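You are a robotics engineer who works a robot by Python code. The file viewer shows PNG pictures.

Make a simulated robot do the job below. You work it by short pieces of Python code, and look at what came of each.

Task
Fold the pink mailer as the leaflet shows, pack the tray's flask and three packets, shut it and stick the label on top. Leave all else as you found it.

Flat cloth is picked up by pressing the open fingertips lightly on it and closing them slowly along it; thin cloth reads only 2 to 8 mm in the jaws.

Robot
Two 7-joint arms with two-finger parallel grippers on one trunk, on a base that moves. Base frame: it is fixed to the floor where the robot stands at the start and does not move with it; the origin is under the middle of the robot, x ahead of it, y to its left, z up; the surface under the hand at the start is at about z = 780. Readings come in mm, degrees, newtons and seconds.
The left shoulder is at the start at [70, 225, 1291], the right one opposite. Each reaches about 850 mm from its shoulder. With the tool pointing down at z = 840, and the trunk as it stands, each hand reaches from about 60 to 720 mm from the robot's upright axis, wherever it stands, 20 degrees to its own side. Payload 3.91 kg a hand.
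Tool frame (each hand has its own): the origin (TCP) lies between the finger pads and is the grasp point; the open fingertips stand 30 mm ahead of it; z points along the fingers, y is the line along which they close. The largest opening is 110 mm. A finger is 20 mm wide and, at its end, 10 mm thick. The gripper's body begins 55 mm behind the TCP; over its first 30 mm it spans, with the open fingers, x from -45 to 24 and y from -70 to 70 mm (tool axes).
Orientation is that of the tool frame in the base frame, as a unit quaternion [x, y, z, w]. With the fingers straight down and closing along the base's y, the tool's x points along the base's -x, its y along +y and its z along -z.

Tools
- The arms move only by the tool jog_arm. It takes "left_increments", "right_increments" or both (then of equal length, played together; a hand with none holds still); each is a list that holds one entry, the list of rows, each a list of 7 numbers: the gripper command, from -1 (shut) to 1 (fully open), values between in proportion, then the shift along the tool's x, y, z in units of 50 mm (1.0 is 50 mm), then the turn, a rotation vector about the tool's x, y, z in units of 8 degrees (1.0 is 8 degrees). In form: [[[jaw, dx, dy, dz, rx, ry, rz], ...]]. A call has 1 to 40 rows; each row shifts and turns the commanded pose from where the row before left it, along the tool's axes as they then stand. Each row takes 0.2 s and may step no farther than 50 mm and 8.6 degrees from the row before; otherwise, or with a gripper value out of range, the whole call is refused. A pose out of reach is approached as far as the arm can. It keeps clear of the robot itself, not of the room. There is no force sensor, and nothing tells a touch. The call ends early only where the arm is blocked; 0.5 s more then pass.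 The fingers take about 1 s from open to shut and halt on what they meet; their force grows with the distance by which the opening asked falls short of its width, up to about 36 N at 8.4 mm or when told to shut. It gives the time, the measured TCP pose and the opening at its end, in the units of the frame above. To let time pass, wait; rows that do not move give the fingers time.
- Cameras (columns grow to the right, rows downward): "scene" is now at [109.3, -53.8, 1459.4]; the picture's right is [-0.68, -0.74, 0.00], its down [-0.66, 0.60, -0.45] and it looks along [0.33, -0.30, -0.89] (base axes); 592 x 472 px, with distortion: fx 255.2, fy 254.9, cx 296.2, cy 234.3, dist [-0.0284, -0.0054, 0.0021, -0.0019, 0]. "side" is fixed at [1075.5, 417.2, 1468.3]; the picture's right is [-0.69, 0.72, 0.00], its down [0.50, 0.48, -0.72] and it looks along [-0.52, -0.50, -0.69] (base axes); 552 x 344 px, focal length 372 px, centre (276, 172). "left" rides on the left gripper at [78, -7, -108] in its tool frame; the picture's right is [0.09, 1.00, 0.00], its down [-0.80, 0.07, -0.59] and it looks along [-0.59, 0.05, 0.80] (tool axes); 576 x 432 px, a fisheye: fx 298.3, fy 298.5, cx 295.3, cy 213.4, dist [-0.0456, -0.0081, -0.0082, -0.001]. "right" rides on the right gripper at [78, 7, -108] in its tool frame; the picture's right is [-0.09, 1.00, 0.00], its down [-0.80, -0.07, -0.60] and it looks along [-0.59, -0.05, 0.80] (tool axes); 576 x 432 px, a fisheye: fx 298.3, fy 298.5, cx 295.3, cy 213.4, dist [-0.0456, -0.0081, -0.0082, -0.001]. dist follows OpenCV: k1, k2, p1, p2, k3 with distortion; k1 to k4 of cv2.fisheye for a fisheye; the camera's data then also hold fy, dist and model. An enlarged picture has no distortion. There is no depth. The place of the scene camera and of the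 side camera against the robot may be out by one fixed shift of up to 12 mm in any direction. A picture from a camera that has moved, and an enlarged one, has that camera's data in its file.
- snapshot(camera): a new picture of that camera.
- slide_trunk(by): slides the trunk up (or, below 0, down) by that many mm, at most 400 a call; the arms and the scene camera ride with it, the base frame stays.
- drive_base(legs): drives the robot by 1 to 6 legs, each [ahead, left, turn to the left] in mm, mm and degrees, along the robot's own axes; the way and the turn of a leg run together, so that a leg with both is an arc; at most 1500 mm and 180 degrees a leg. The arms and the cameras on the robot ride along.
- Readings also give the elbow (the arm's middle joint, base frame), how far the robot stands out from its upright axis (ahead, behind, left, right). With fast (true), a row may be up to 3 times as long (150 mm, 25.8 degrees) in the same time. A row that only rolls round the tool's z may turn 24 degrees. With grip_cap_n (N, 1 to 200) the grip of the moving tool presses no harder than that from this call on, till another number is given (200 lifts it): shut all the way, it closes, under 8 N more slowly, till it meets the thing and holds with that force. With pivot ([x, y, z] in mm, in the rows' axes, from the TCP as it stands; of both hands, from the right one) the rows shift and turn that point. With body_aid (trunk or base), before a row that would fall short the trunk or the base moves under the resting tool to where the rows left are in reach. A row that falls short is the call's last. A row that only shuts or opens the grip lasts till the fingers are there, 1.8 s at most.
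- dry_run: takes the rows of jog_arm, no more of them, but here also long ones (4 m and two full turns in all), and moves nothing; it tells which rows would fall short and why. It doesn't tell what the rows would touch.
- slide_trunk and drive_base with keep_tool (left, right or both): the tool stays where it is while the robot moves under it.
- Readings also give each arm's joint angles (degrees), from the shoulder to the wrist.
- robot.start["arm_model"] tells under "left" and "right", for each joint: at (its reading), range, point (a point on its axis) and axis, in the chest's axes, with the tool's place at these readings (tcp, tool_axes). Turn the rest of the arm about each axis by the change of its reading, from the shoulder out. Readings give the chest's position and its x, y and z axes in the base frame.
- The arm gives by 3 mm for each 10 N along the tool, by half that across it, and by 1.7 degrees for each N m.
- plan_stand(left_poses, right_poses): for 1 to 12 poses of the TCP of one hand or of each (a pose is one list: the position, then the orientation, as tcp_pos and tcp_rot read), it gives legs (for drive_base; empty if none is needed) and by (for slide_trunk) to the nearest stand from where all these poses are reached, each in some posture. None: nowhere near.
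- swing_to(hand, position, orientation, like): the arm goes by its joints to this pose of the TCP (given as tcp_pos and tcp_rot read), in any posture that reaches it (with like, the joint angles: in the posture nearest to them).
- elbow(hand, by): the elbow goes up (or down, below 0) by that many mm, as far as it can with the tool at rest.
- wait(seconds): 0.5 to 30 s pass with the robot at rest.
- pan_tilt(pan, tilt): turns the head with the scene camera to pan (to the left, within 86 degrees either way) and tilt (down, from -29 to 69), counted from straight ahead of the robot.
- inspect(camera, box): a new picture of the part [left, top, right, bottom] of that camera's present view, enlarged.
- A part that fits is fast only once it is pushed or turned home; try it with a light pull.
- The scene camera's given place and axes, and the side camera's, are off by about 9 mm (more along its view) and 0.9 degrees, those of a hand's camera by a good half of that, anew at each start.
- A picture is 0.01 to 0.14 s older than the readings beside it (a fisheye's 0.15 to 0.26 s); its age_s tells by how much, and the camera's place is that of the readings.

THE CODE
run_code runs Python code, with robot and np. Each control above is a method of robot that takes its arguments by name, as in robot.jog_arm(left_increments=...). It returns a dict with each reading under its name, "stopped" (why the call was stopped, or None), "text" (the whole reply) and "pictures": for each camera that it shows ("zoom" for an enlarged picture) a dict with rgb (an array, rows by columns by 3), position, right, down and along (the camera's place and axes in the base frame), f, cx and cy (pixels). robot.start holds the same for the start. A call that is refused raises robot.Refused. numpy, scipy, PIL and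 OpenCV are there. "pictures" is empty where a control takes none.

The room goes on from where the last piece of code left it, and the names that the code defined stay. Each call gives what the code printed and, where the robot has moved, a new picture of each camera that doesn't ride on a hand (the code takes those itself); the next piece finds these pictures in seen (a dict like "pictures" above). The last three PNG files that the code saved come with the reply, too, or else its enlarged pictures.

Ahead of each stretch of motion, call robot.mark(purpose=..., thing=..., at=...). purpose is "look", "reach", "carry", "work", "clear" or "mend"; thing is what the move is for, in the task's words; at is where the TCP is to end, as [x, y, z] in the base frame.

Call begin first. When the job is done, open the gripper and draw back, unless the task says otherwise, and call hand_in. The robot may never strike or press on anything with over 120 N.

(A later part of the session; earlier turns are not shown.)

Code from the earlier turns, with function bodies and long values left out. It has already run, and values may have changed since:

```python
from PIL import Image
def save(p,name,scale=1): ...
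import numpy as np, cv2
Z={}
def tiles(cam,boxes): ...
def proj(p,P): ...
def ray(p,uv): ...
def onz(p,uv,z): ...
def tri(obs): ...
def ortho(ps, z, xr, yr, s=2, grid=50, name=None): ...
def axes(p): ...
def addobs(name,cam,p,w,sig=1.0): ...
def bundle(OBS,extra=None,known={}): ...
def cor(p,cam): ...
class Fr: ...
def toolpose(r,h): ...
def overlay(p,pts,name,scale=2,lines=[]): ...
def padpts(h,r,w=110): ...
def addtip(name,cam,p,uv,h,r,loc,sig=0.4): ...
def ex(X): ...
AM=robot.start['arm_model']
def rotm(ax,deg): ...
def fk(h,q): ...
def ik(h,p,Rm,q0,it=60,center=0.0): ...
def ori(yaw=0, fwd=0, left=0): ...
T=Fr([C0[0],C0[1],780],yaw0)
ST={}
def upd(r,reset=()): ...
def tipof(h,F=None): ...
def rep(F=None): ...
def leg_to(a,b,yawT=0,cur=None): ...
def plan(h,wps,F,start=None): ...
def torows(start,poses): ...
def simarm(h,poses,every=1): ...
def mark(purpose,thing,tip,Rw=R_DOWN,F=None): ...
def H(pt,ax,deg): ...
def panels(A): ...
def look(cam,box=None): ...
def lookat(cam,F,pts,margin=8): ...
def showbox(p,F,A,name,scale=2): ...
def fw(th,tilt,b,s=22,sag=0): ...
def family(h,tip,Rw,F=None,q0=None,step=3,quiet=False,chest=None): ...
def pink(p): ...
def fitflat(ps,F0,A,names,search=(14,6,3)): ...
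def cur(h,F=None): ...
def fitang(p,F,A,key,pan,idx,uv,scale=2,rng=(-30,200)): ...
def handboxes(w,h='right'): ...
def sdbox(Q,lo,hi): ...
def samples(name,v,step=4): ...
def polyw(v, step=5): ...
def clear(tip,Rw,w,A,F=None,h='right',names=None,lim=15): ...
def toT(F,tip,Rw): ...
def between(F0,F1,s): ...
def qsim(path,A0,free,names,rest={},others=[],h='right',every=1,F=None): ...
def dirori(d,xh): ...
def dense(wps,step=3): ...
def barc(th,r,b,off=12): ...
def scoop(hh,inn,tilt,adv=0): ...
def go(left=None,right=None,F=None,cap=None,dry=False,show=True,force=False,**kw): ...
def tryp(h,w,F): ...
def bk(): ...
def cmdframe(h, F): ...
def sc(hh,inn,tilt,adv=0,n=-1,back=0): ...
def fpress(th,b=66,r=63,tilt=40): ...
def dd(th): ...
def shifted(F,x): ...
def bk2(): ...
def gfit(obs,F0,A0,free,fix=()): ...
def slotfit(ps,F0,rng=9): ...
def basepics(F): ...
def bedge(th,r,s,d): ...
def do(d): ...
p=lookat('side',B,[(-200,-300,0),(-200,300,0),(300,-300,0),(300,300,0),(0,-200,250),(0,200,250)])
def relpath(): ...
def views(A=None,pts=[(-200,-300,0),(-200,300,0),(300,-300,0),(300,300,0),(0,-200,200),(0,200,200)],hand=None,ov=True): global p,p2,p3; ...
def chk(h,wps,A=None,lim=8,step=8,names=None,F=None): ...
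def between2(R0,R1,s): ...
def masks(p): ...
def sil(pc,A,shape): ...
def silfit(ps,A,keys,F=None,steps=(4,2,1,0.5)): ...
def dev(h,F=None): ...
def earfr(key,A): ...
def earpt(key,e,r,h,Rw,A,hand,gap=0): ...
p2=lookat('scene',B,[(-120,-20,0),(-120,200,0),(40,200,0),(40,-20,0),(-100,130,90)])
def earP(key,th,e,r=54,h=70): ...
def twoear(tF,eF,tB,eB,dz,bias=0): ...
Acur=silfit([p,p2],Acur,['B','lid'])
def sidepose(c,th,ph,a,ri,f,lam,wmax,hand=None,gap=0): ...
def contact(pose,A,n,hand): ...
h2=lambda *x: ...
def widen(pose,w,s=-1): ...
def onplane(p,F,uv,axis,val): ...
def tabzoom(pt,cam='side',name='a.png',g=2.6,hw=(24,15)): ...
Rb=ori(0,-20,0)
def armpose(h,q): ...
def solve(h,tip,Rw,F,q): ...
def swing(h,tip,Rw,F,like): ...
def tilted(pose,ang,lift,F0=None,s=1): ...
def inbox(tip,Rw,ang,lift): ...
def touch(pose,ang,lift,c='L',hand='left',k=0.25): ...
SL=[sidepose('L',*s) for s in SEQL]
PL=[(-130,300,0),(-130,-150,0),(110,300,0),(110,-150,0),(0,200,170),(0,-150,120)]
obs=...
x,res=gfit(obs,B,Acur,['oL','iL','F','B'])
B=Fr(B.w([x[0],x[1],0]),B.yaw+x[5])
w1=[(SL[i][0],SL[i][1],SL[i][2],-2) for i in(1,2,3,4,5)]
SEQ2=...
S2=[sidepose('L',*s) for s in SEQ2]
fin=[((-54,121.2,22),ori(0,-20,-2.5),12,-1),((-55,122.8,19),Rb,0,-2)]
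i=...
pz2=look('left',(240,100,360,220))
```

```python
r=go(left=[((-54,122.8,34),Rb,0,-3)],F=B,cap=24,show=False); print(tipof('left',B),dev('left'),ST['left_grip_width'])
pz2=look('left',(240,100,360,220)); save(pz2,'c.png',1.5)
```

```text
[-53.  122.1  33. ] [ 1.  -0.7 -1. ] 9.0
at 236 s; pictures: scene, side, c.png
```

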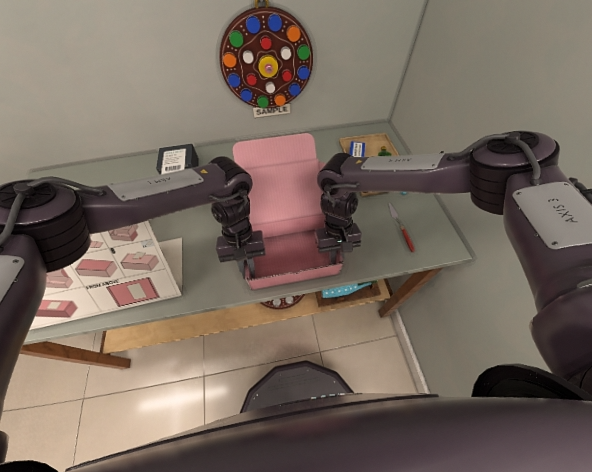

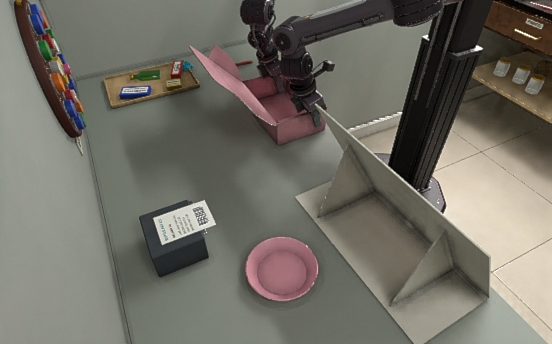

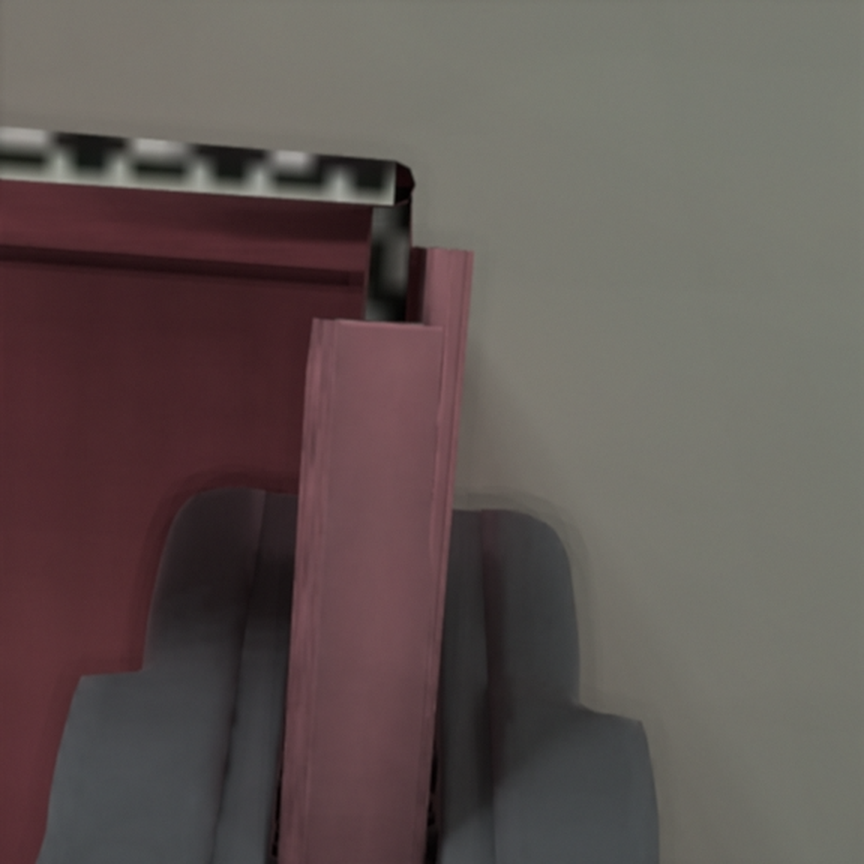

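```python
mark('work','mailer left side wall top',(-54,122.8,8),Rb,B)
for z,n in((8,5),(2,2),(-3,2)):
    r=go(left=[((-56,122.8,z),Rb,0,-n)],F=B,cap=12,show=False); print(z,tipof('left',B),dev('left'),ST['left_grip_width'])
    if dev('left')[2]>15 or tipof('left',B)[2]<7: break
pz2=look('left',(240,90,360,210)); save(pz2,'c.png',1.5)
pr_=look('right'); save(pr_,'b.png',2)
pz=tabzoom((35,119,2),'scene',hw=(16,13))
```

```text
8 [-53.9 121.4  14.1] [ 2.1 -1.4  6.1] 9.5
2 [-53.4 120.9  10.9] [ 2.6 -1.9  8.9] 9.5
-3 [-51.4 121.5   7.6] [ 4.6 -1.3 10.6] 9.5
at 239 s; pictures: scene, side, c.png, b.png, a.png
```

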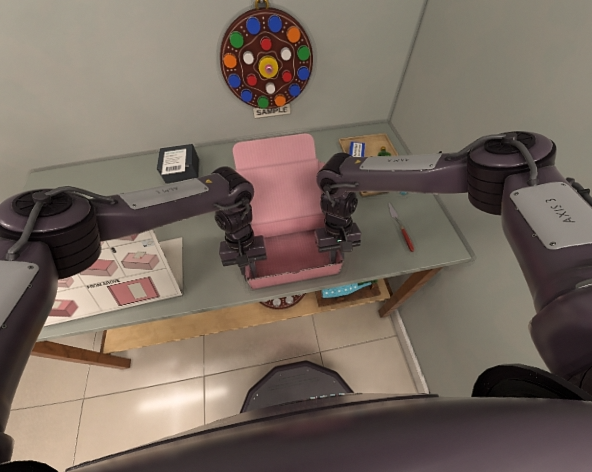

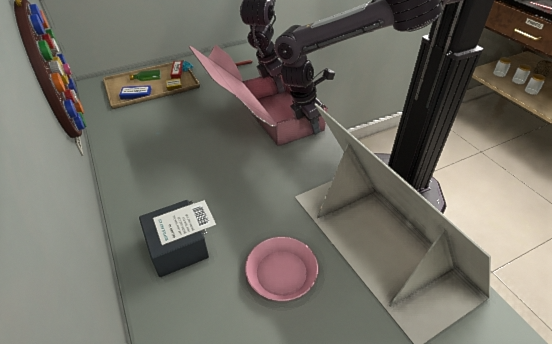

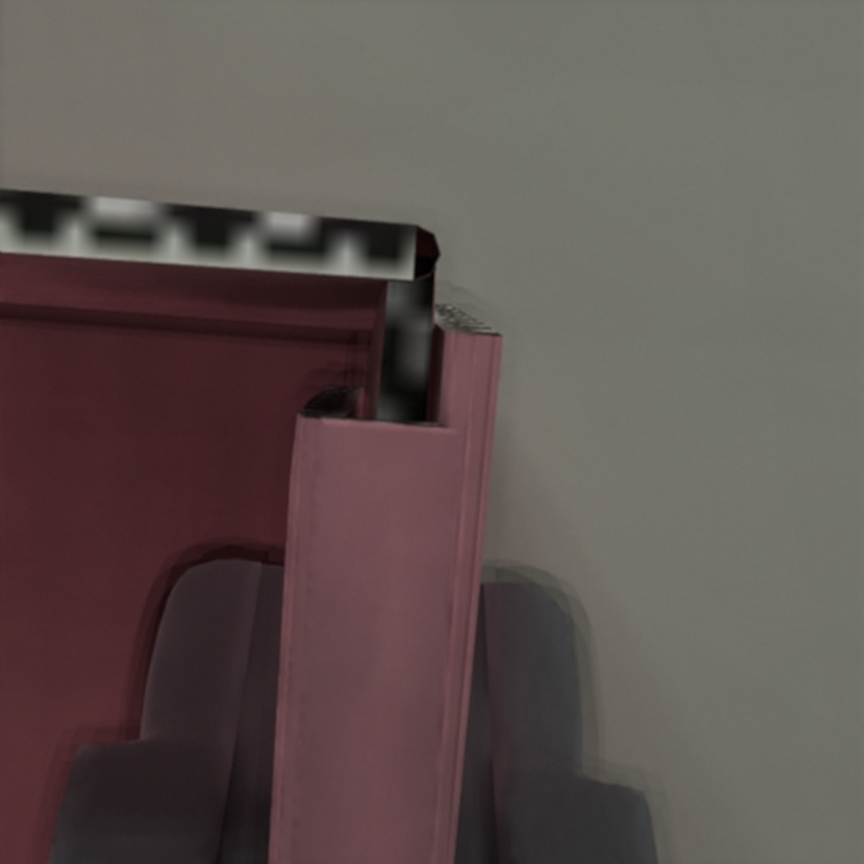

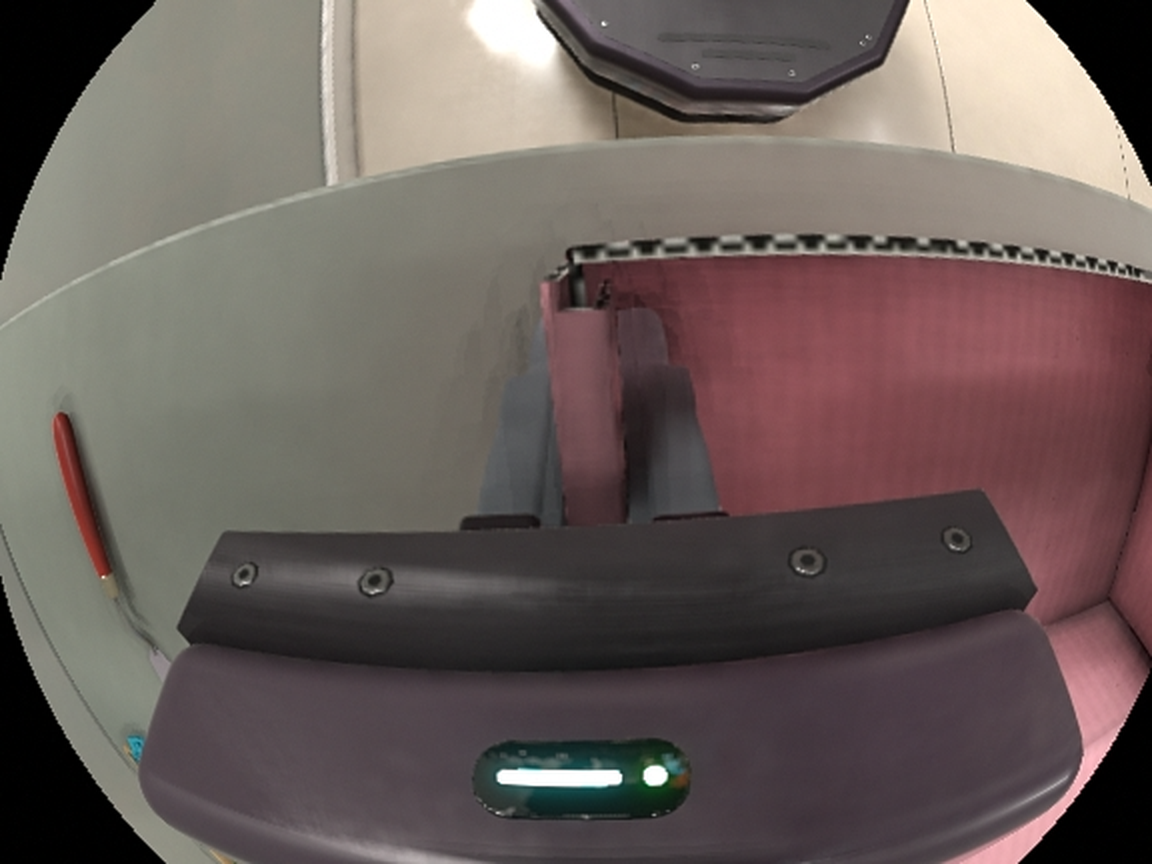

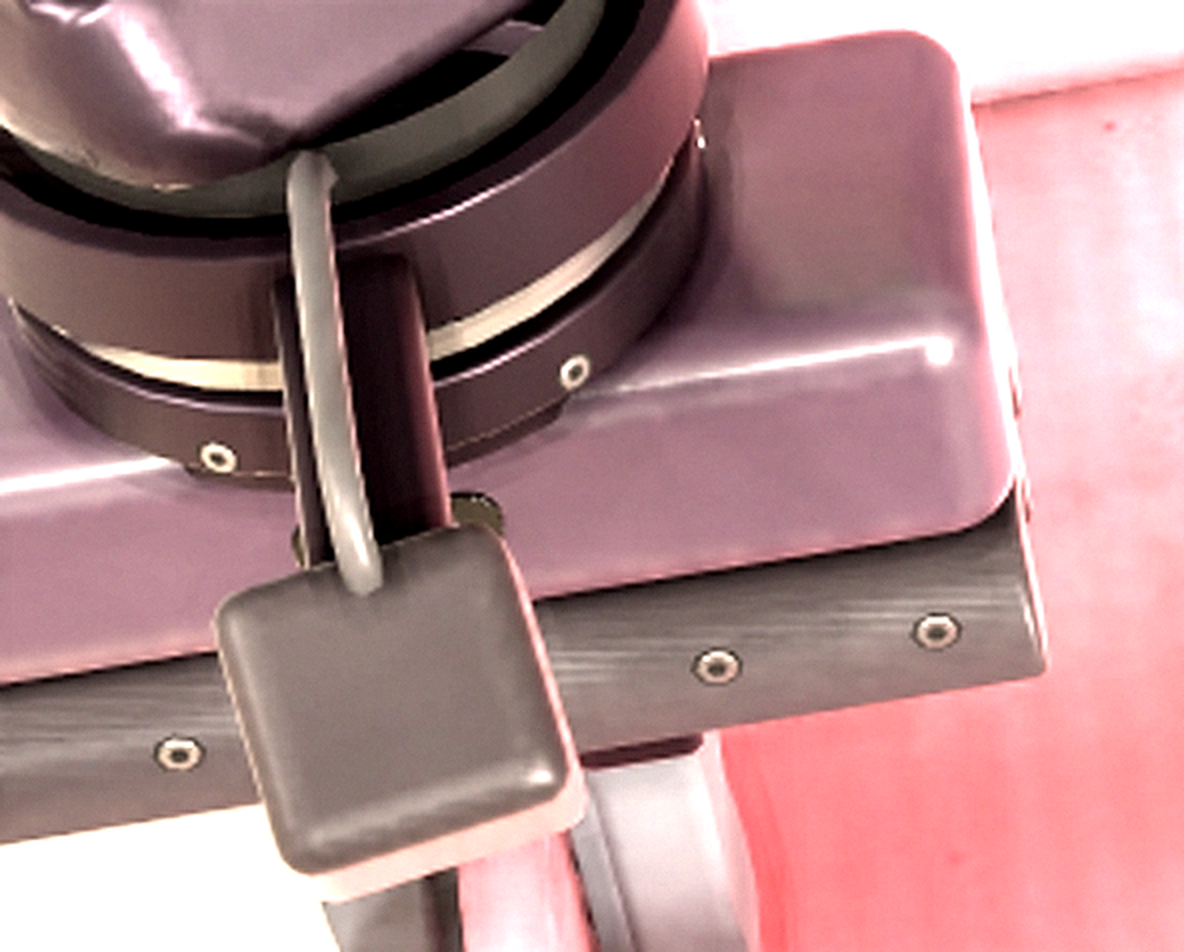

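```python
cL=cur('left',B); cR=cur('right',B)
mark('clear','mailer side walls',(-56,122.8,12),Rb,B)
r=go(left=[(cL[0],cL[1],20,-3),((-53,122,12),Rb,22,-2)],right=[(cR[0],cR[1],20,-3),((-55,-125,12),Rb,22,-2)],F=B,show=False); rep(B)
pl_=look('left',(220,90,380,250)); pr_=look('right',(220,90,380,250))
Image.fromarray(np.hstack([pl_['rgb'],pr_['rgb']])).save('c.png')
pz=tabzoom((35,-119,2),hw=(32,20))
```

```text
left tip [-51.3 121.4  12.5] cmd [-53. 122.  12.] rot err [ 0.2  0.1 -0.2] w 27.6 q [  76.    7. -114.   60.  -73.   16.  143.] elb [-166.  296.  428.]
right tip [ -52.9 -124.5   12.2] cmd [ -55. -125.   12.] rot err [-0.  -0.1  0. ] w 21.8 q [  76.   26. -112.   70.  -74.   12.  136.] elb [-186. -282.  439.]
chest [-521.8   51.5  509.9] clock 242.3 stopped None
at 242 s; pictures: scene, side, c.png, a.png
```

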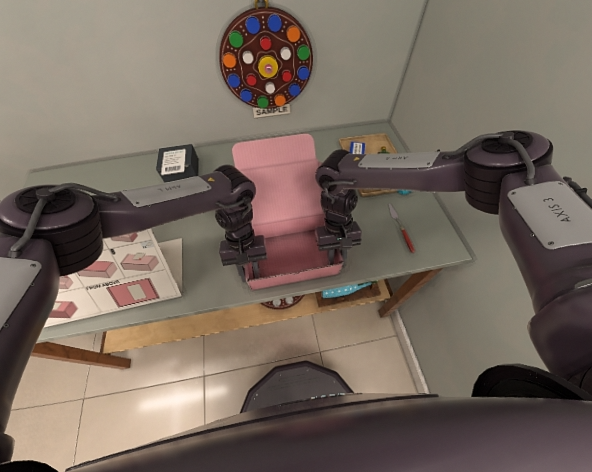

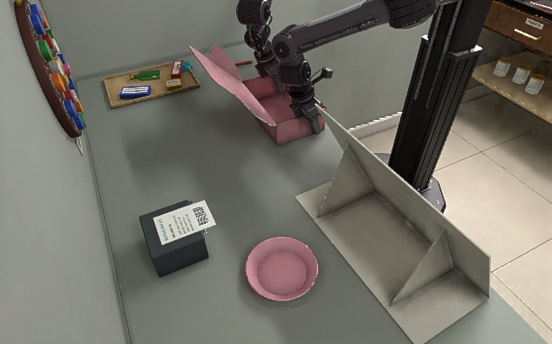

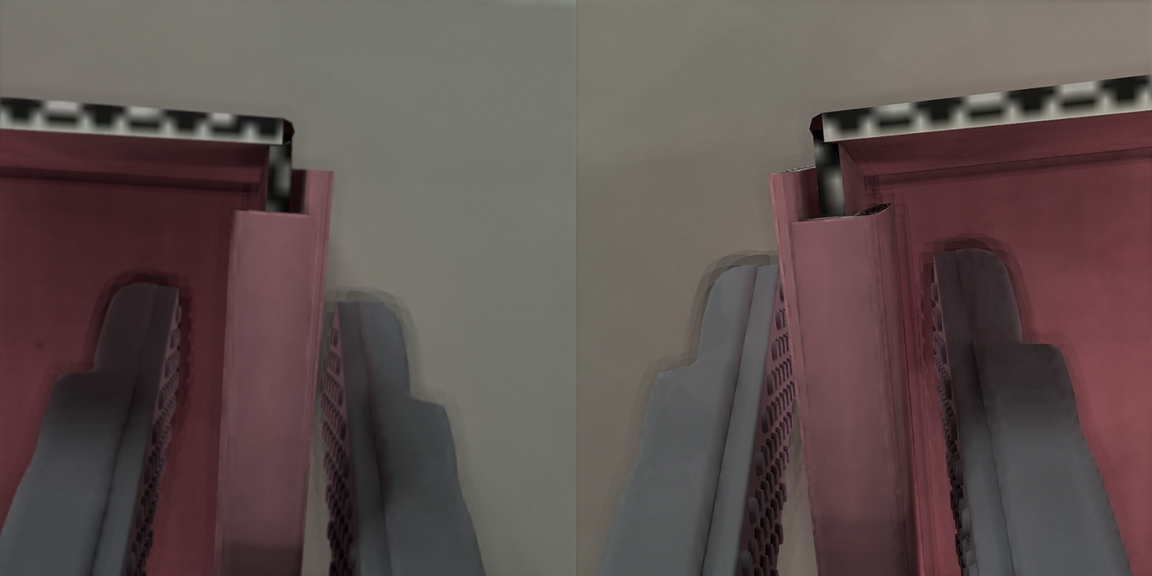

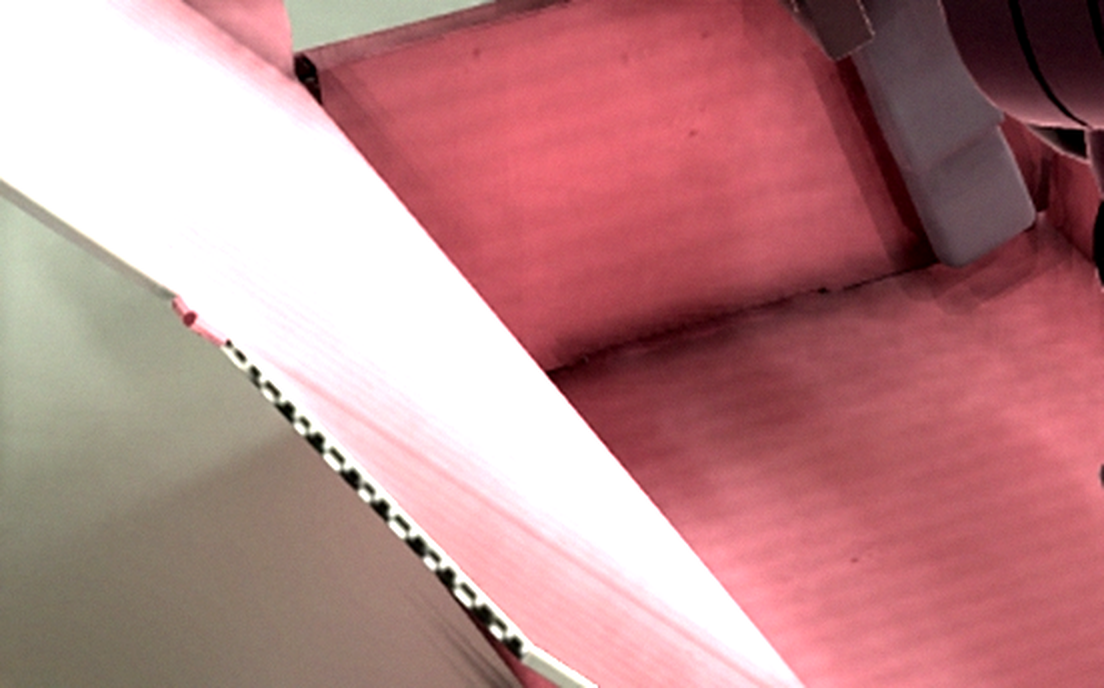

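```python
print(Z.keys())
TR=[(140,-280,0),(440,-280,0),(440,-490,0),(140,-490,0),(300,-400,60)]
ps=lookat('side',T,TR,4); save(ps,'a.png',2)
save(Z['tray_s2'],'b.png',2)
print({k:(np.round(v,1) if k!='rgb' else v.shape) for k,v in Z['tray_s2'].items() if k in('position','rgb','f')}, T.l(Z['tray_s2']['position']))
pt=lookat('scene',T,TR,4); save(pt,'c.png',2)
```

```text
dict_keys(['sceneA', 'sideA', 'sceneT', 'sideT', 'scene2', 'leftT', 'rightT', 'sideLH', 'rf1', 'sideRH', 'lab_s1', 'tray_s2', 'lab_s2'])
{'position': array([  62.2,  -94.5, 1465.7]), 'f': np.float64(1473.5), 'rgb': (476, 592, 3)} [-381.3   32.2  685.7]
at 242 s; pictures: a.png, b.png, c.png
```

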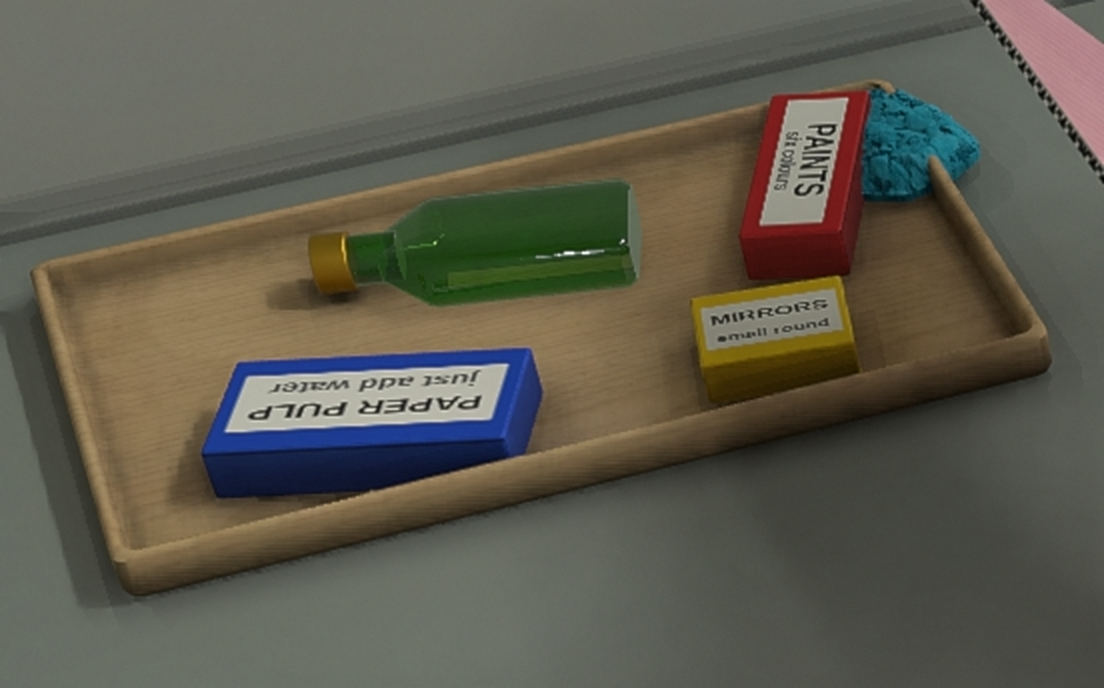

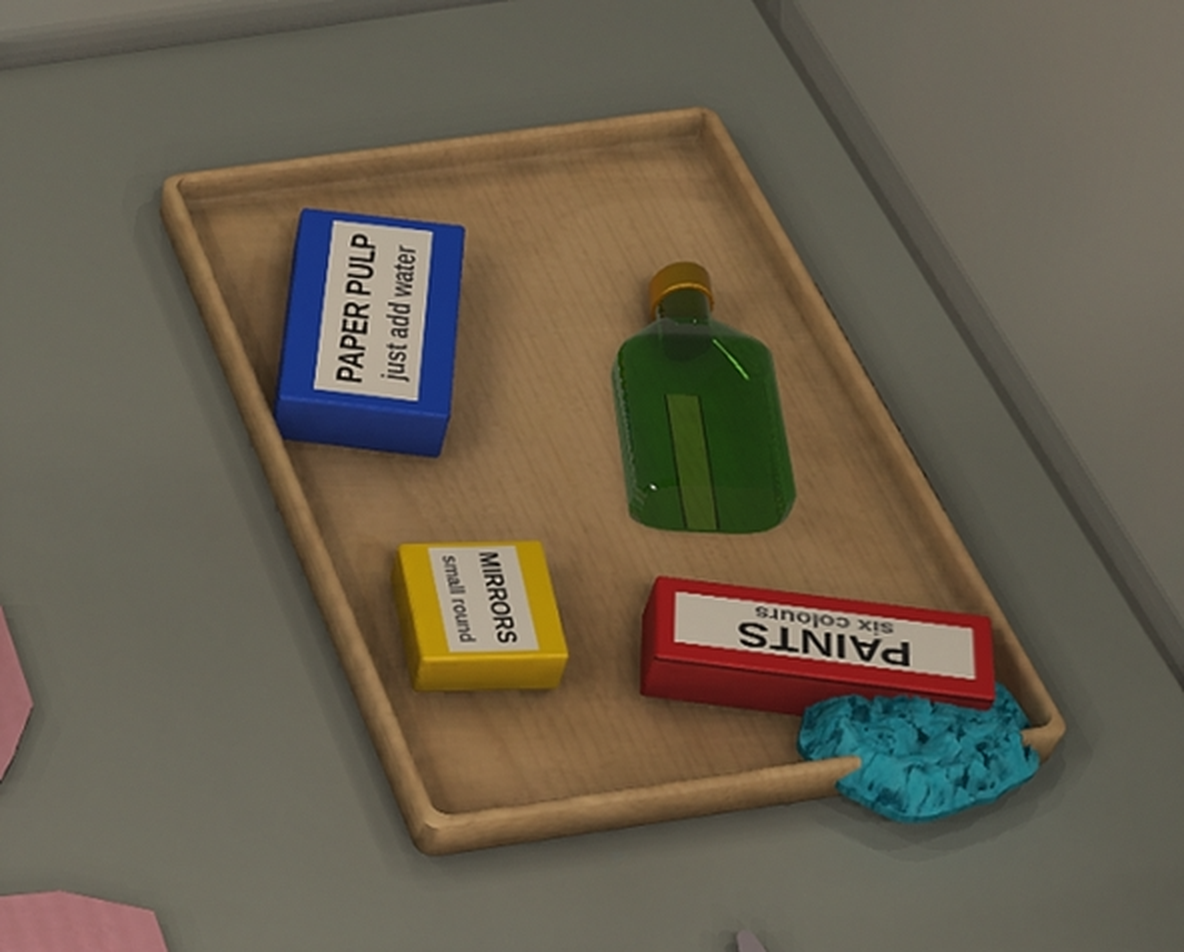

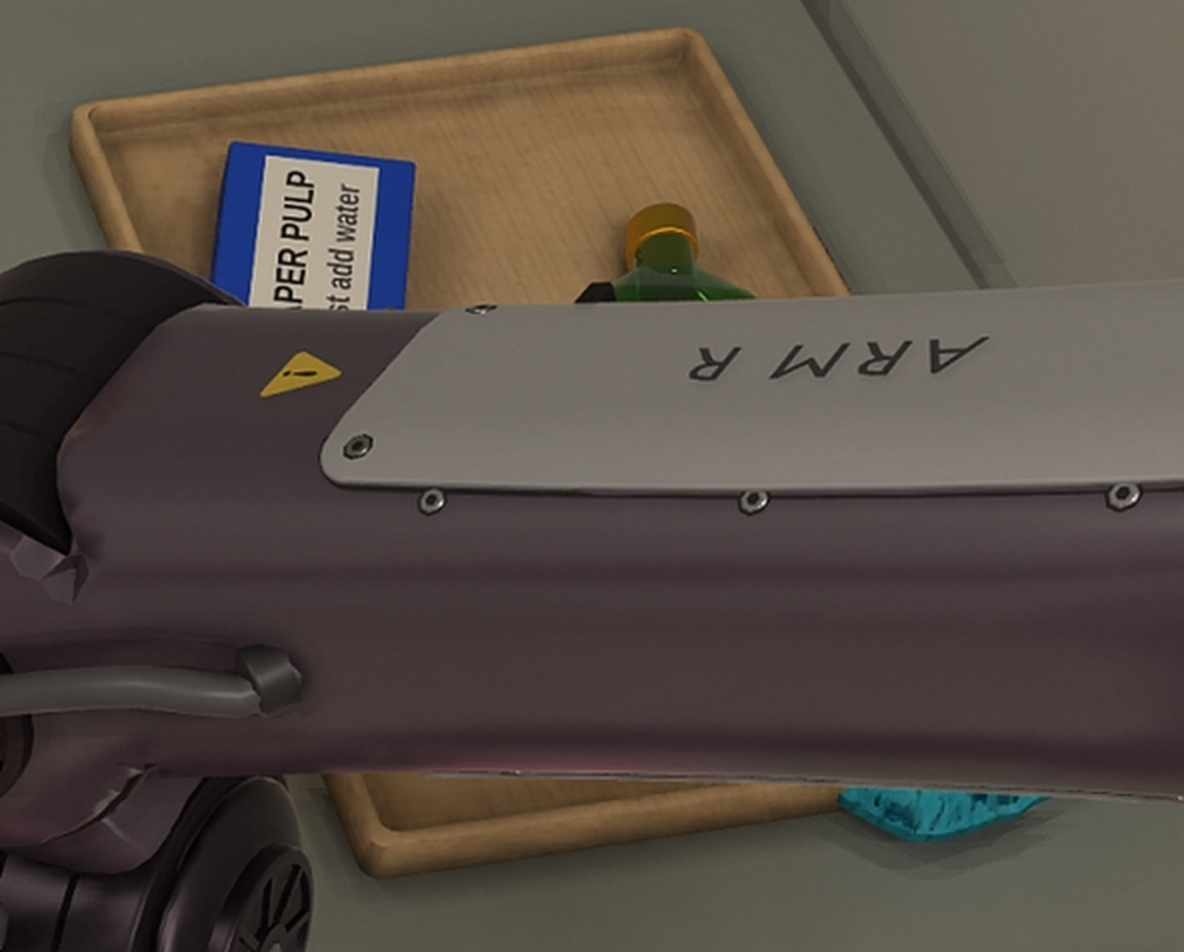

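```python
sc=Z['tray_s2']
def tri2(uv1,uv2,p1=None,p2_=None):
    p1=p1 or sc; p2_=p2_ or ps
    A_=np.zeros((3,3)); b_=np.zeros(3); L=[]
    for q,uv in((p1,uv1),(p2_,uv2)):
        d=ray(q,np.array(uv,float)/2); o=np.array(q['position']); M=np.eye(3)-np.outer(d,d); A_+=M; b_+=M@o; L.append((o,d,M))
    X=np.linalg.solve(A_,b_); return T.l(X),max(np.linalg.norm(M@(X-o)) for o,d,M in L)
IT={}
for nm,pairs in dict(blue=[((302,209),(203,453)),((466,226),(236,364)),((449,416),(528,348)),((279,397),(503,437))],
    yellow=[((398,544),(704,366)),((541,542),(692,297)),((567,653),(841,276)),((420,660),(857,339))],
    red=[((657,576),(740,236)),((992,616),(771,95)),((995,706),(867,92)),((655,660),(843,233))],
    tray=[((172,183),(123,555)),((706,113),(38,268)),((1056,720),(878,84)),((428,825),(1040,328))]).items():
    R_=[tri2(*pp) for pp in pairs]; P_=np.array([r_[0] for r_ in R_]); c=P_.mean(0)
    e1=(P_[0]+P_[1]-P_[2]-P_[3])/2; e2=(P_[0]+P_[3]-P_[1]-P_[2])/2
    print(nm,P_.round(1).tolist(),[round(r_[1],1) for r_ in R_]); print('   centre',c.round(1),'len a',np.linalg.norm(e1).round(1),'yaw',np.degrees(np.arctan2(e1[1],e1[0])).round(1),'len b',np.linalg.norm(e2).round(1),'yaw',(np.degrees(np.arctan2(e2[1],e2[0]))-90).round(1))
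    IT[nm]=P_
print('red bottom',tri2((641,694),(848,273)))
print('cap centre',tri2((682,287),(329,263)),'base centre',tri2((712,505),(632,232)))
print('lump',tri2((920,755),(915,140)))
```

```text
blue [[409.5, -321.0, 20.5], [391.1, -373.2, 19.5], [303.1, -338.2, 20.3], [322.0, -287.0, 20.7]] [np.float64(0.3), np.float64(0.5), np.float64(0.1), np.float64(0.1)]
   centre [ 356.4 -329.8   20.3] len a 94.3 yaw -21.4 len b 54.9 yaw -19.8
yellow [[253.4, -305.8, 17.8], [246.1, -350.2, 17.7], [198.0, -341.2, 18.4], [204.2, -296.9, 19.1]] [np.float64(0.2), np.float64(0.2), np.float64(0.6), np.float64(0.1)]
   centre [ 225.4 -323.5   18.2] len a 49.5 yaw -10.4 len b 44.9 yaw -8.6
red [[222.3, -378.5, 20.3], [186.9, -472.8, 19.9], [154.4, -460.8, 18.2], [189.9, -366.3, 19.4]] [np.float64(0.2), np.float64(0.2), np.float64(0.8), np.float64(0.1)]
   centre [ 188.4 -419.6   19.4] len a 34.6 yaw -20.5 len b 100.9 yaw -20.6
tray [[441.2, -285.2, 12.9], [441.3, -479.8, 12.1], [147.7, -478.3, 13.2], [145.9, -282.1, 14.5]] [np.float64(0.1), np.float64(0.1), np.float64(1.0), np.float64(1.4)]
   centre [ 294.  -381.4   13.2] len a 294.5 yaw -0.5 len b 195.4 yaw 0.3
red bottom (array([ 190.8, -366.6,    3.9]), np.float64(0.14189034342609025))
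cap centre (array([ 351.8, -436.1,   14.6]), np.float64(1.323983289225608)) base centre (array([ 253.6, -409.9,   14.2]), np.float64(0.6185780909316756))
lump (array([ 146. , -436.1,    9.9]), np.float64(0.07381082999274888))
at 242 s; pictures: none, as the robot has not moved
```

```python
for uv in[(790,35),(1184,668),(1000,372)]: print('table/wall edge',T.l(onplane(sc,Fr(np.zeros(3),0),np.array(uv)/2,2,780)).round(0))
for uv in[(802,742),(835,700),(1000,690),(920,820)]: print('lump',onplane(sc,T,np.array(uv)/2,2,6).round(0))
for uv in[(614,375),(628,505),(795,495),(775,360)]: print('flask side',onplane(sc,T,np.array(uv)/2,2,14.4).round(1))
xy=ST['robot x, y, heading']; C0=T.l([xy[0],xy[1],780]); h0=xy[2]-T.yaw; print(C0,h0)
def virt(tip,Rw,cand):
    a0,b0,h,dz=cand; Rz=rotm([0,0,1],h0-h); return C0+Rz@(np.array(tip,float)-[a0,b0,dz]),Rz@Rw
def unvirt(X,cand):
    a0,b0,h,dz=cand; return (np.array(X)-C0)@rotm([0,0,1],h0-h)+[a0,b0,dz]
def oriy(yaw,f): return rotm([0,0,1],yaw)@ori(0,f,0)
KEY={'blue':('right',(371,-335,8),oriy(-20.6,17)),'flask':('right',(288,-419,7),oriy(-15,10)),'red':('right',(196,-399,8),oriy(69.5,0)),'yellow':('right',(225,-323,8),oriy(80.5,0)),
     'put blue':('right',(0,-13,8),oriy(0,17)),'put flask':('right',(-40,58,7),oriy(0,10)),'put red':('right',(-20,-75,8),oriy(0,0)),'put high':('right',(-40,58,115),oriy(0,10)),
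     'label':('right',(325,325,87),dirori((-.75,-.66,0.0),(-.66,.75,0))),'label2':('right',(325,325,87),dirori((-.75,-.66,0.0),(.66,-.75,0)))}
for cand in[(-445,-10,35,-60),(-445,20,30,-100),(-445,-10,45,-40)]:
    print('--',cand,'shoulder',(np.array(cand[:2])+rotm([0,0,1],cand[2])[:2,:2]@[70,-225]).round())
    for k,(h,tip,Rw) in KEY.items():
        t_,R_=virt(tip,Rw,cand); best=None
        for q0 in([40,45,-70,90,-50,-30,100],[30,15,-20,70,-10,-70,40],[60,30,-40,40,-30,-30,60]):
            q,e,pts=solve(h,t_,R_,T,q0)
            if best is None or e<best[1]-0.5: best=(q,e,pts)
        print(k,best[0].round(),round(best[1],1),unvirt(best[2][3],cand).round())
```

```text
table/wall edge [ 492. -535.    0.]
table/wall edge [ 172. -537.    0.]
table/wall edge [ 308. -536.    0.]
lump [ 161. -406.    6.]
lump [ 175. -422.    6.]
lump [ 169. -473.    6.]
lump [ 125. -429.    6.]
flask side [ 317.3 -400.6   14.4]
flask side [ 259.3 -384.3   14.4]
flask side [ 253.3 -437.7   14.4]
flask side [ 313.8 -454.7   14.4]
[-522.6   55.3    0. ] 0.04411409219265394
-- (-445, -10, 35, -60) shoulder [-259. -154.]
blue [ 61.  52. -44.   5. -55. -22.  81.] 0.3 [  17. -238.  369.]
flask [ 46.  72. -59.  31. -63.   3.  97.] 0.0 [ -30. -336.  381.]
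red [ 37.  87. -67.  61. -62.  12.  32.] 0.0 [ -67. -385.  429.]
yellow [ 48.  79. -69.  60. -69.   4.  24.] 0.0 [ -43. -359.  406.]
put blue [-25.  17.  -6. 127.  -4. -88.  53.] 0.0 [-297. -288.  183.]
put flask [-15.  14. -18. 122.  -2. -98.  59.] 0.1 [-270. -242.  162.]
put red [ 32.  74. -58. 122. -75. -25. 166.] 0.1 [ -47. -353.  371.]
put high [ -10.   14.  -18.  135.    5. -113.   52.] 17.0 [-246. -230.  159.]
label [ 42.   4. -37.  29.  19.  17. 124.] 0.2 [-79. -43. 239.]
label2 [  63.    7. -141.   21.   32.  -31.   37.] 0.3 [-35. -27. 299.]
-- (-445, 20, 30, -100) shoulder [-272. -140.]
blue [ 67.  49. -29.   4. -52. -37.  66.] 0.1 [   4. -236.  347.]
flask [ 63.  63. -60.  16. -70.  -6.  82.] 0.1 [ -24. -298.  351.]
red [ 48.  82. -63.  54. -75.   5.  21.] 0.0 [ -83. -371.  378.]
yellow [ 58.  75. -68.  54. -78.  -1.  18.] 0.0 [ -56. -344.  366.]
put blue [-23.  11.  -2. 132.  -9. -94.  47.] 0.0 [-330. -243.  133.]
put flask [ -14.   10.  -16.  127.   -7. -104.   55.] 0.0 [-295. -210.  118.]
put red [ 46.  75. -65. 126. -81. -19. 167.] 0.0 [ -68. -353.  352.]
put high [ -17.   15.  -15.  143.    3. -106.   48.] 68.7 [-296. -238.  126.]
label [ 40.   8. -39.  43.  15.   8. 123.] 0.1 [-84. -65. 190.]
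label2 [  72.   10. -140.   38.   34.  -33.   30.] 0.3 [-12. -39. 304.]
-- (-445, -10, 45, -40) shoulder [-236. -120.]
blue [ 45.  68. -63.  21. -53.   4. 108.] 0.1 [  24. -244.  386.]
flask [ 22.  85. -68.  42. -42.  25. 120.] 0.0 [ -11. -316.  433.]
red [ 19.  98. -78.  66. -35.  28.  50.] 0.0 [ -28. -336.  494.]
yellow [ 28.  92. -71.  66. -50.  18.  35.] 0.0 [ -19. -328.  468.]
put blue [ -4.  64. -27. 125. -75. -56. 169.] 0.2 [ -43. -305.  332.]
put flask [-26.  13.  -8. 126.   1. -92.  58.] 0.0 [-269. -249.  199.]
put red [ 21.  89. -62. 126. -56. -23. 165.] 0.1 [ -14. -322.  455.]
put high [ -20.    9.   -4.  139.   -2. -112.   55.] 0.1 [-265. -215.  186.]
label [ 32.  18. -36.  41.  25.  12. 131.] 0.1 [-62. -59. 235.]
label2 [  64.   22. -139.   36.   40.  -39.   31.] 0.1 [  8. -19. 331.]
at 242 s; pictures: none, as the robot has not moved
```

```python
rep(B)
```

```text
left tip [-51.3 121.4  12.5] cmd [-53. 122.  12.] rot err [ 0.2  0.1 -0.2] w 27.6 q [  76.    7. -114.   60.  -73.   16.  143.] elb [-166.  296.  428.]
right tip [ -52.9 -124.5   12.2] cmd [ -55. -125.   12.] rot err [-0.  -0.1  0. ] w 21.8 q [  76.   26. -112.   70.  -74.   12.  136.] elb [-186. -282.  439.]
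chest [-521.8   51.5  509.9] clock 242.3 stopped None
at 242 s; pictures: none, as the robot has not moved
```

```python
print(h0,C0)
Acur.update(oL=90,iL=180,oR=90,iR=180)
views(ov=False)
save(look('side'),'c.png',2)
```

```text
0.04411409219265394 [-522.6   55.3    0. ]
at 242 s; pictures: a.png, b.png, c.png
```

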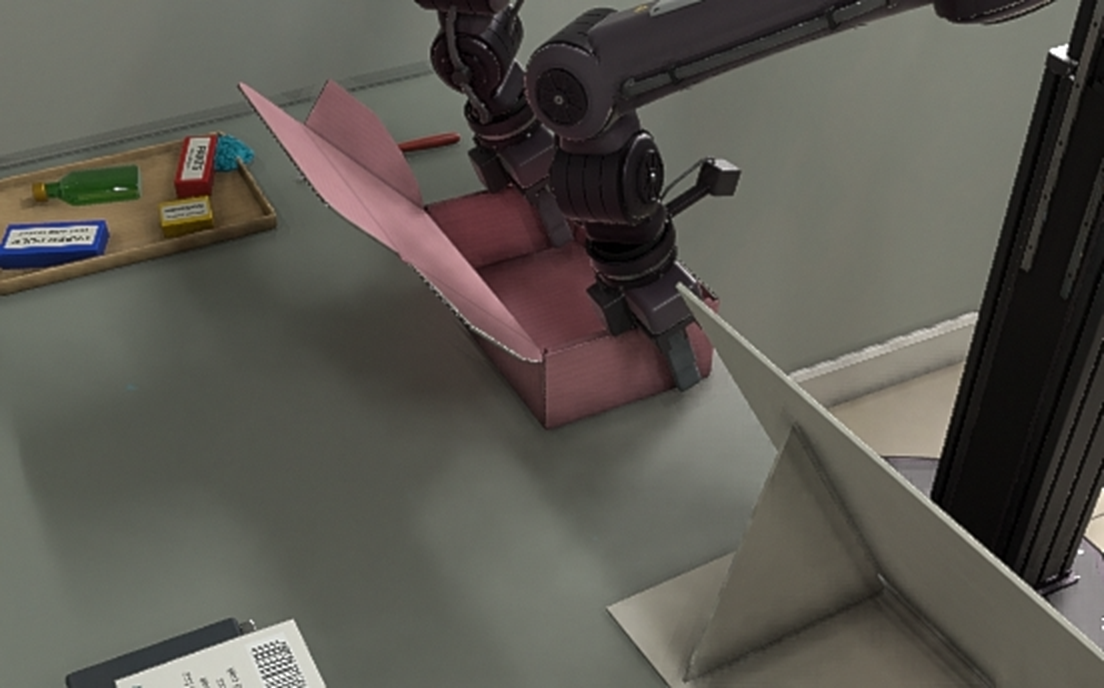

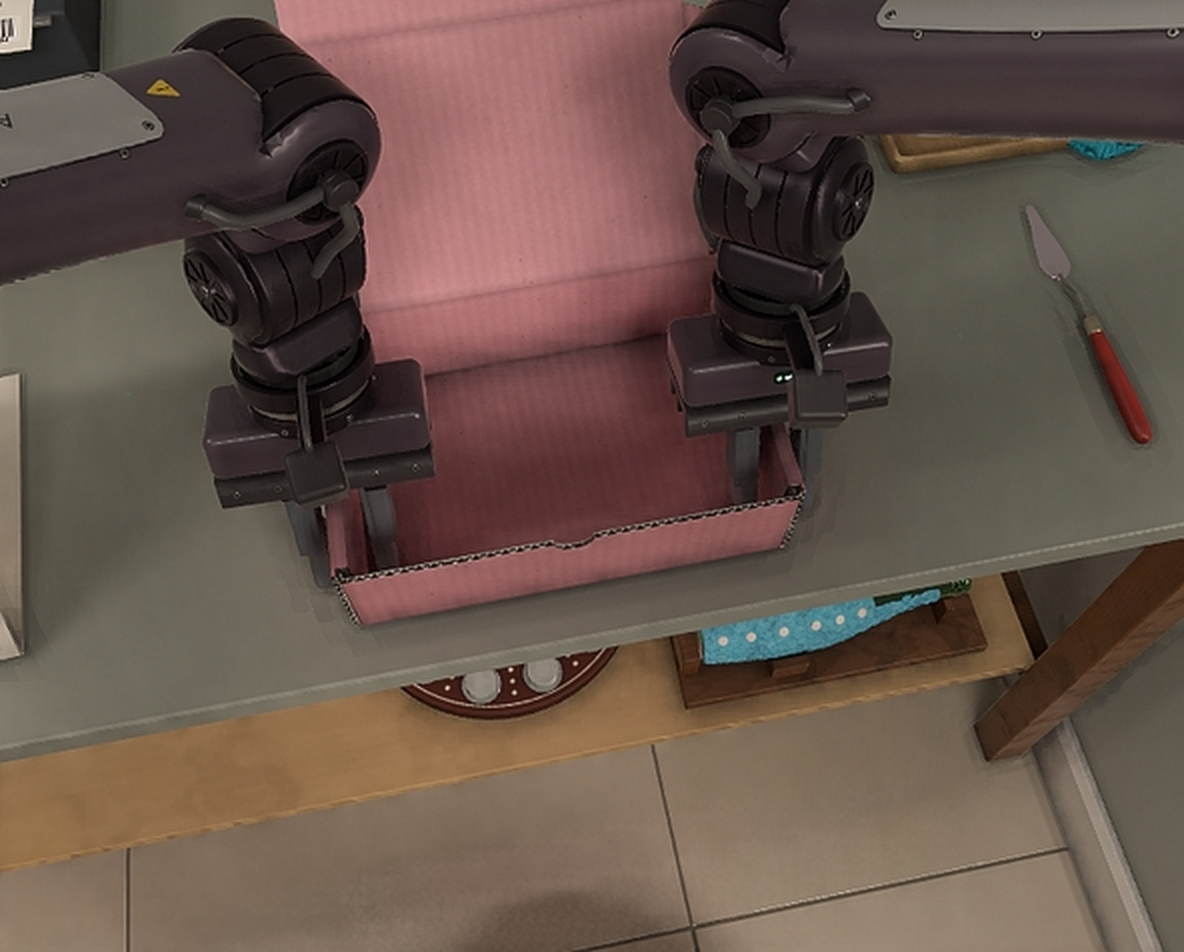

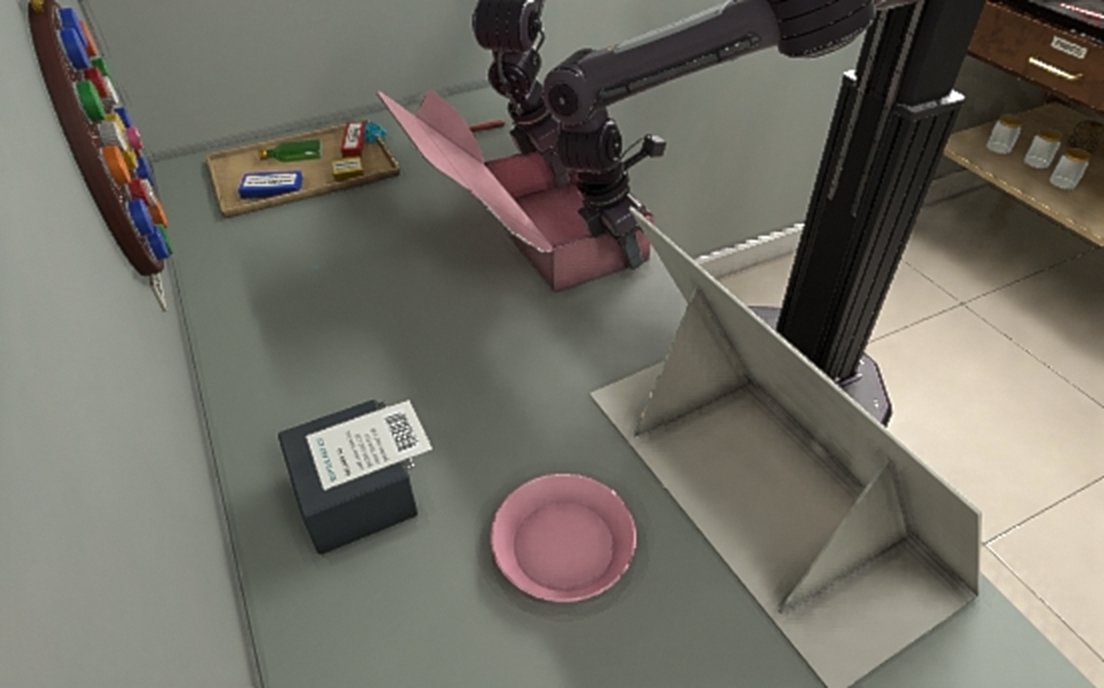

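```python
print(np.array(AM['right']['range']))
def BT(tip,Rw): return T.l(B.w(np.array(tip,float))), T.R.T@B.R@Rw
K2={'flask':((288,-419,7),oriy(-15,12)),'blue':((371,-335,8),oriy(-20.6,17)),'red':((196,-399,8),oriy(69.5,0)),'yellow':((225,-323,8),oriy(80.5,0)),
'pflask':BT((-5,66,8),oriy(0,12)),'pflaskH':BT((-25,66,125),oriy(0,12)),'pblue':BT((38,-8,8),oriy(0,17)),'pred':BT((20,-74,8),oriy(0,0)),'predH':BT((10,-74,115),oriy(0,0)),'pyel':BT((15,-8,24),oriy(90,0)),'via':((20,-260,130),oriy(0,12))}
for cand in [(-445,-10,45,-40),(-445,0,40,-60),(-450,-20,50,-20)]:
    print('==',cand)
    for k,(tip,Rw) in K2.items():
        t,Rv=virt(tip,Rw,cand)
        out=family('right',t,Rv,T,q0=[60,30,-60,80,-30,30,60],quiet=True)
        if not out: print(k,'none'); continue
        s=''
        for x in out[::max(1,len(out)//4)]:
            s+='\n      %s elb %s'%(x[1].round(0),unvirt(x[2][3],cand).round(0))
        print(k,len(out),s if cand[2]==45 else '')
```

```text
[[ -66.  170.]
 [ -23.  147.]
 [-147.  147.]
 [   2.  144.]
 [ -84.   84.]
 [-115.  115.]
 [-172.  172.]]
== (-445, -10, 45, -40)
flask 114 
      [  87.   87. -146.   48.  -28.   27.  134.] elb [  -7. -314.  453.]
      [ 14.  87. -62.  45. -38.  23. 123.] elb [ -14. -320.  438.]
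      [ -8.  69.  18.  29. -63. -16.  79.] elb [ -35. -318.  366.]
      [  5.  42.  73.  45. -37. -72.  21.] elb [ -69. -259.  263.]
      [ 25.  38.  75.  45.  38. -72. -56.] elb [ -26. -194.  269.]
blue 82 
      [ 49.  61. -33.   2. -53. -16.  79.] elb [  34. -213.  380.]
      [ 21.  58.  21.  23. -48. -44.  62.] elb [  -3. -254.  336.]
      [ 20.  41.  54.  40. -11. -67.  14.] elb [ -29. -210.  273.]
      [ 39.  39.  65.  31.  37. -57. -42.] elb [   9. -161.  304.]
      [ 55.  55. 100.   4.  54. -16. -77.] elb [  33. -213.  378.]
red 64 
      [ 120.  104. -147.   56.  -63.    9.   24.] elb [ -61. -361.  426.]
      [  71.   97. -118.   62.  -47.   23.   39.] elb [ -41. -349.  468.]
      [ 22.  97. -80.  65. -36.  28.  48.] elb [ -28. -336.  488.]
      [-29. 103. -49.  68. -14.  33.  67.] elb [  -2. -304.  511.]
yellow 69 
      [ 107.   92. -146.   63.  -54.   16.   31.] elb [ -21. -330.  455.]
      [ 58.  91. -99.  64. -52.  18.  33.] elb [ -18. -327.  461.]
      [  6.  92. -50.  65. -50.  19.  35.] elb [ -16. -324.  467.]
      [-40. 103. -24.  69. -29.  28.  53.] elb [   7. -293.  504.]
      [-66. 121. -36.  71.  17.  31.  89.] elb [  47. -208.  516.]
pflask none
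pflaskH none
pblue 10 
      [  4.  68. -38. 125. -72. -54. 172.] elb [ -27. -297.  347.]
      [ -4.  63. -26. 124. -76. -56. 168.] elb [ -47. -304.  326.]
      [ -6.  62. -24. 124. -77. -57. 168.] elb [ -53. -305.  320.]
      [-10.  58. -18. 124. -79. -59. 165.] elb [ -67. -307.  306.]
      [-13.  54. -14. 124. -82. -61. 163.] elb [ -83. -307.  292.]
pred 61 
      [ 106.   89. -147.  126.  -54.  -22.  165.] elb [ -12. -320.  459.]
      [  63.   89. -104.  126.  -55.  -23.  164.] elb [ -13. -321.  456.]
      [ 21.  89. -62. 126. -55. -23. 164.] elb [ -14. -322.  455.]
      [-24.  88. -16. 125. -56. -23. 164.] elb [ -17. -325.  450.]
      [-33.  59.  10. 123. -82. -36. 153.] elb [-102. -352.  332.]
predH none
pyel 41 
      [ 107.   69. -146.  126.  -52.  -17.   93.] elb [  41. -234.  488.]
      [  82.   76. -117.  125.  -61.  -21.   89.] elb [  27. -262.  449.]
      [ 56.  77. -88. 124. -67. -23.  87.] elb [  16. -276.  424.]
      [ 27.  75. -56. 123. -73. -26.  85.] elb [   1. -288.  394.]
      [  3.  67. -27. 122. -83. -31.  82.] elb [ -27. -297.  347.]
via 39 
      [  95.  146. -104.  134.  -74.  -17.  120.] elb [-277. -419.  446.]
      [ 65. 142. -98. 136. -51. -10. 126.] elb [-239. -408.  561.]
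      [ 38. 140. -90. 137. -30.  -6. 133.] elb [-186. -364.  642.]
      [ 11. 142. -82. 137.  -8.  -4. 140.] elb [-124. -293.  690.]
      [-15. 146. -76. 137.  14.  -4. 147.] elb [ -60. -205.  698.]
== (-445, 0, 40, -60)
flask 117 
blue 76 
red 68 
yellow 56 
pflask none
pflaskH none
pblue none
pred 50 
predH none
pyel 34 
via 33 
== (-450, -20, 50, -20)
flask 107 
blue 27 
red 58 
yellow 59 
pflask none
pflaskH none
pblue 85 
pred 52 
predH 14 
pyel 48 
via 42
at 242 s; pictures: none, as the robot has not moved
```

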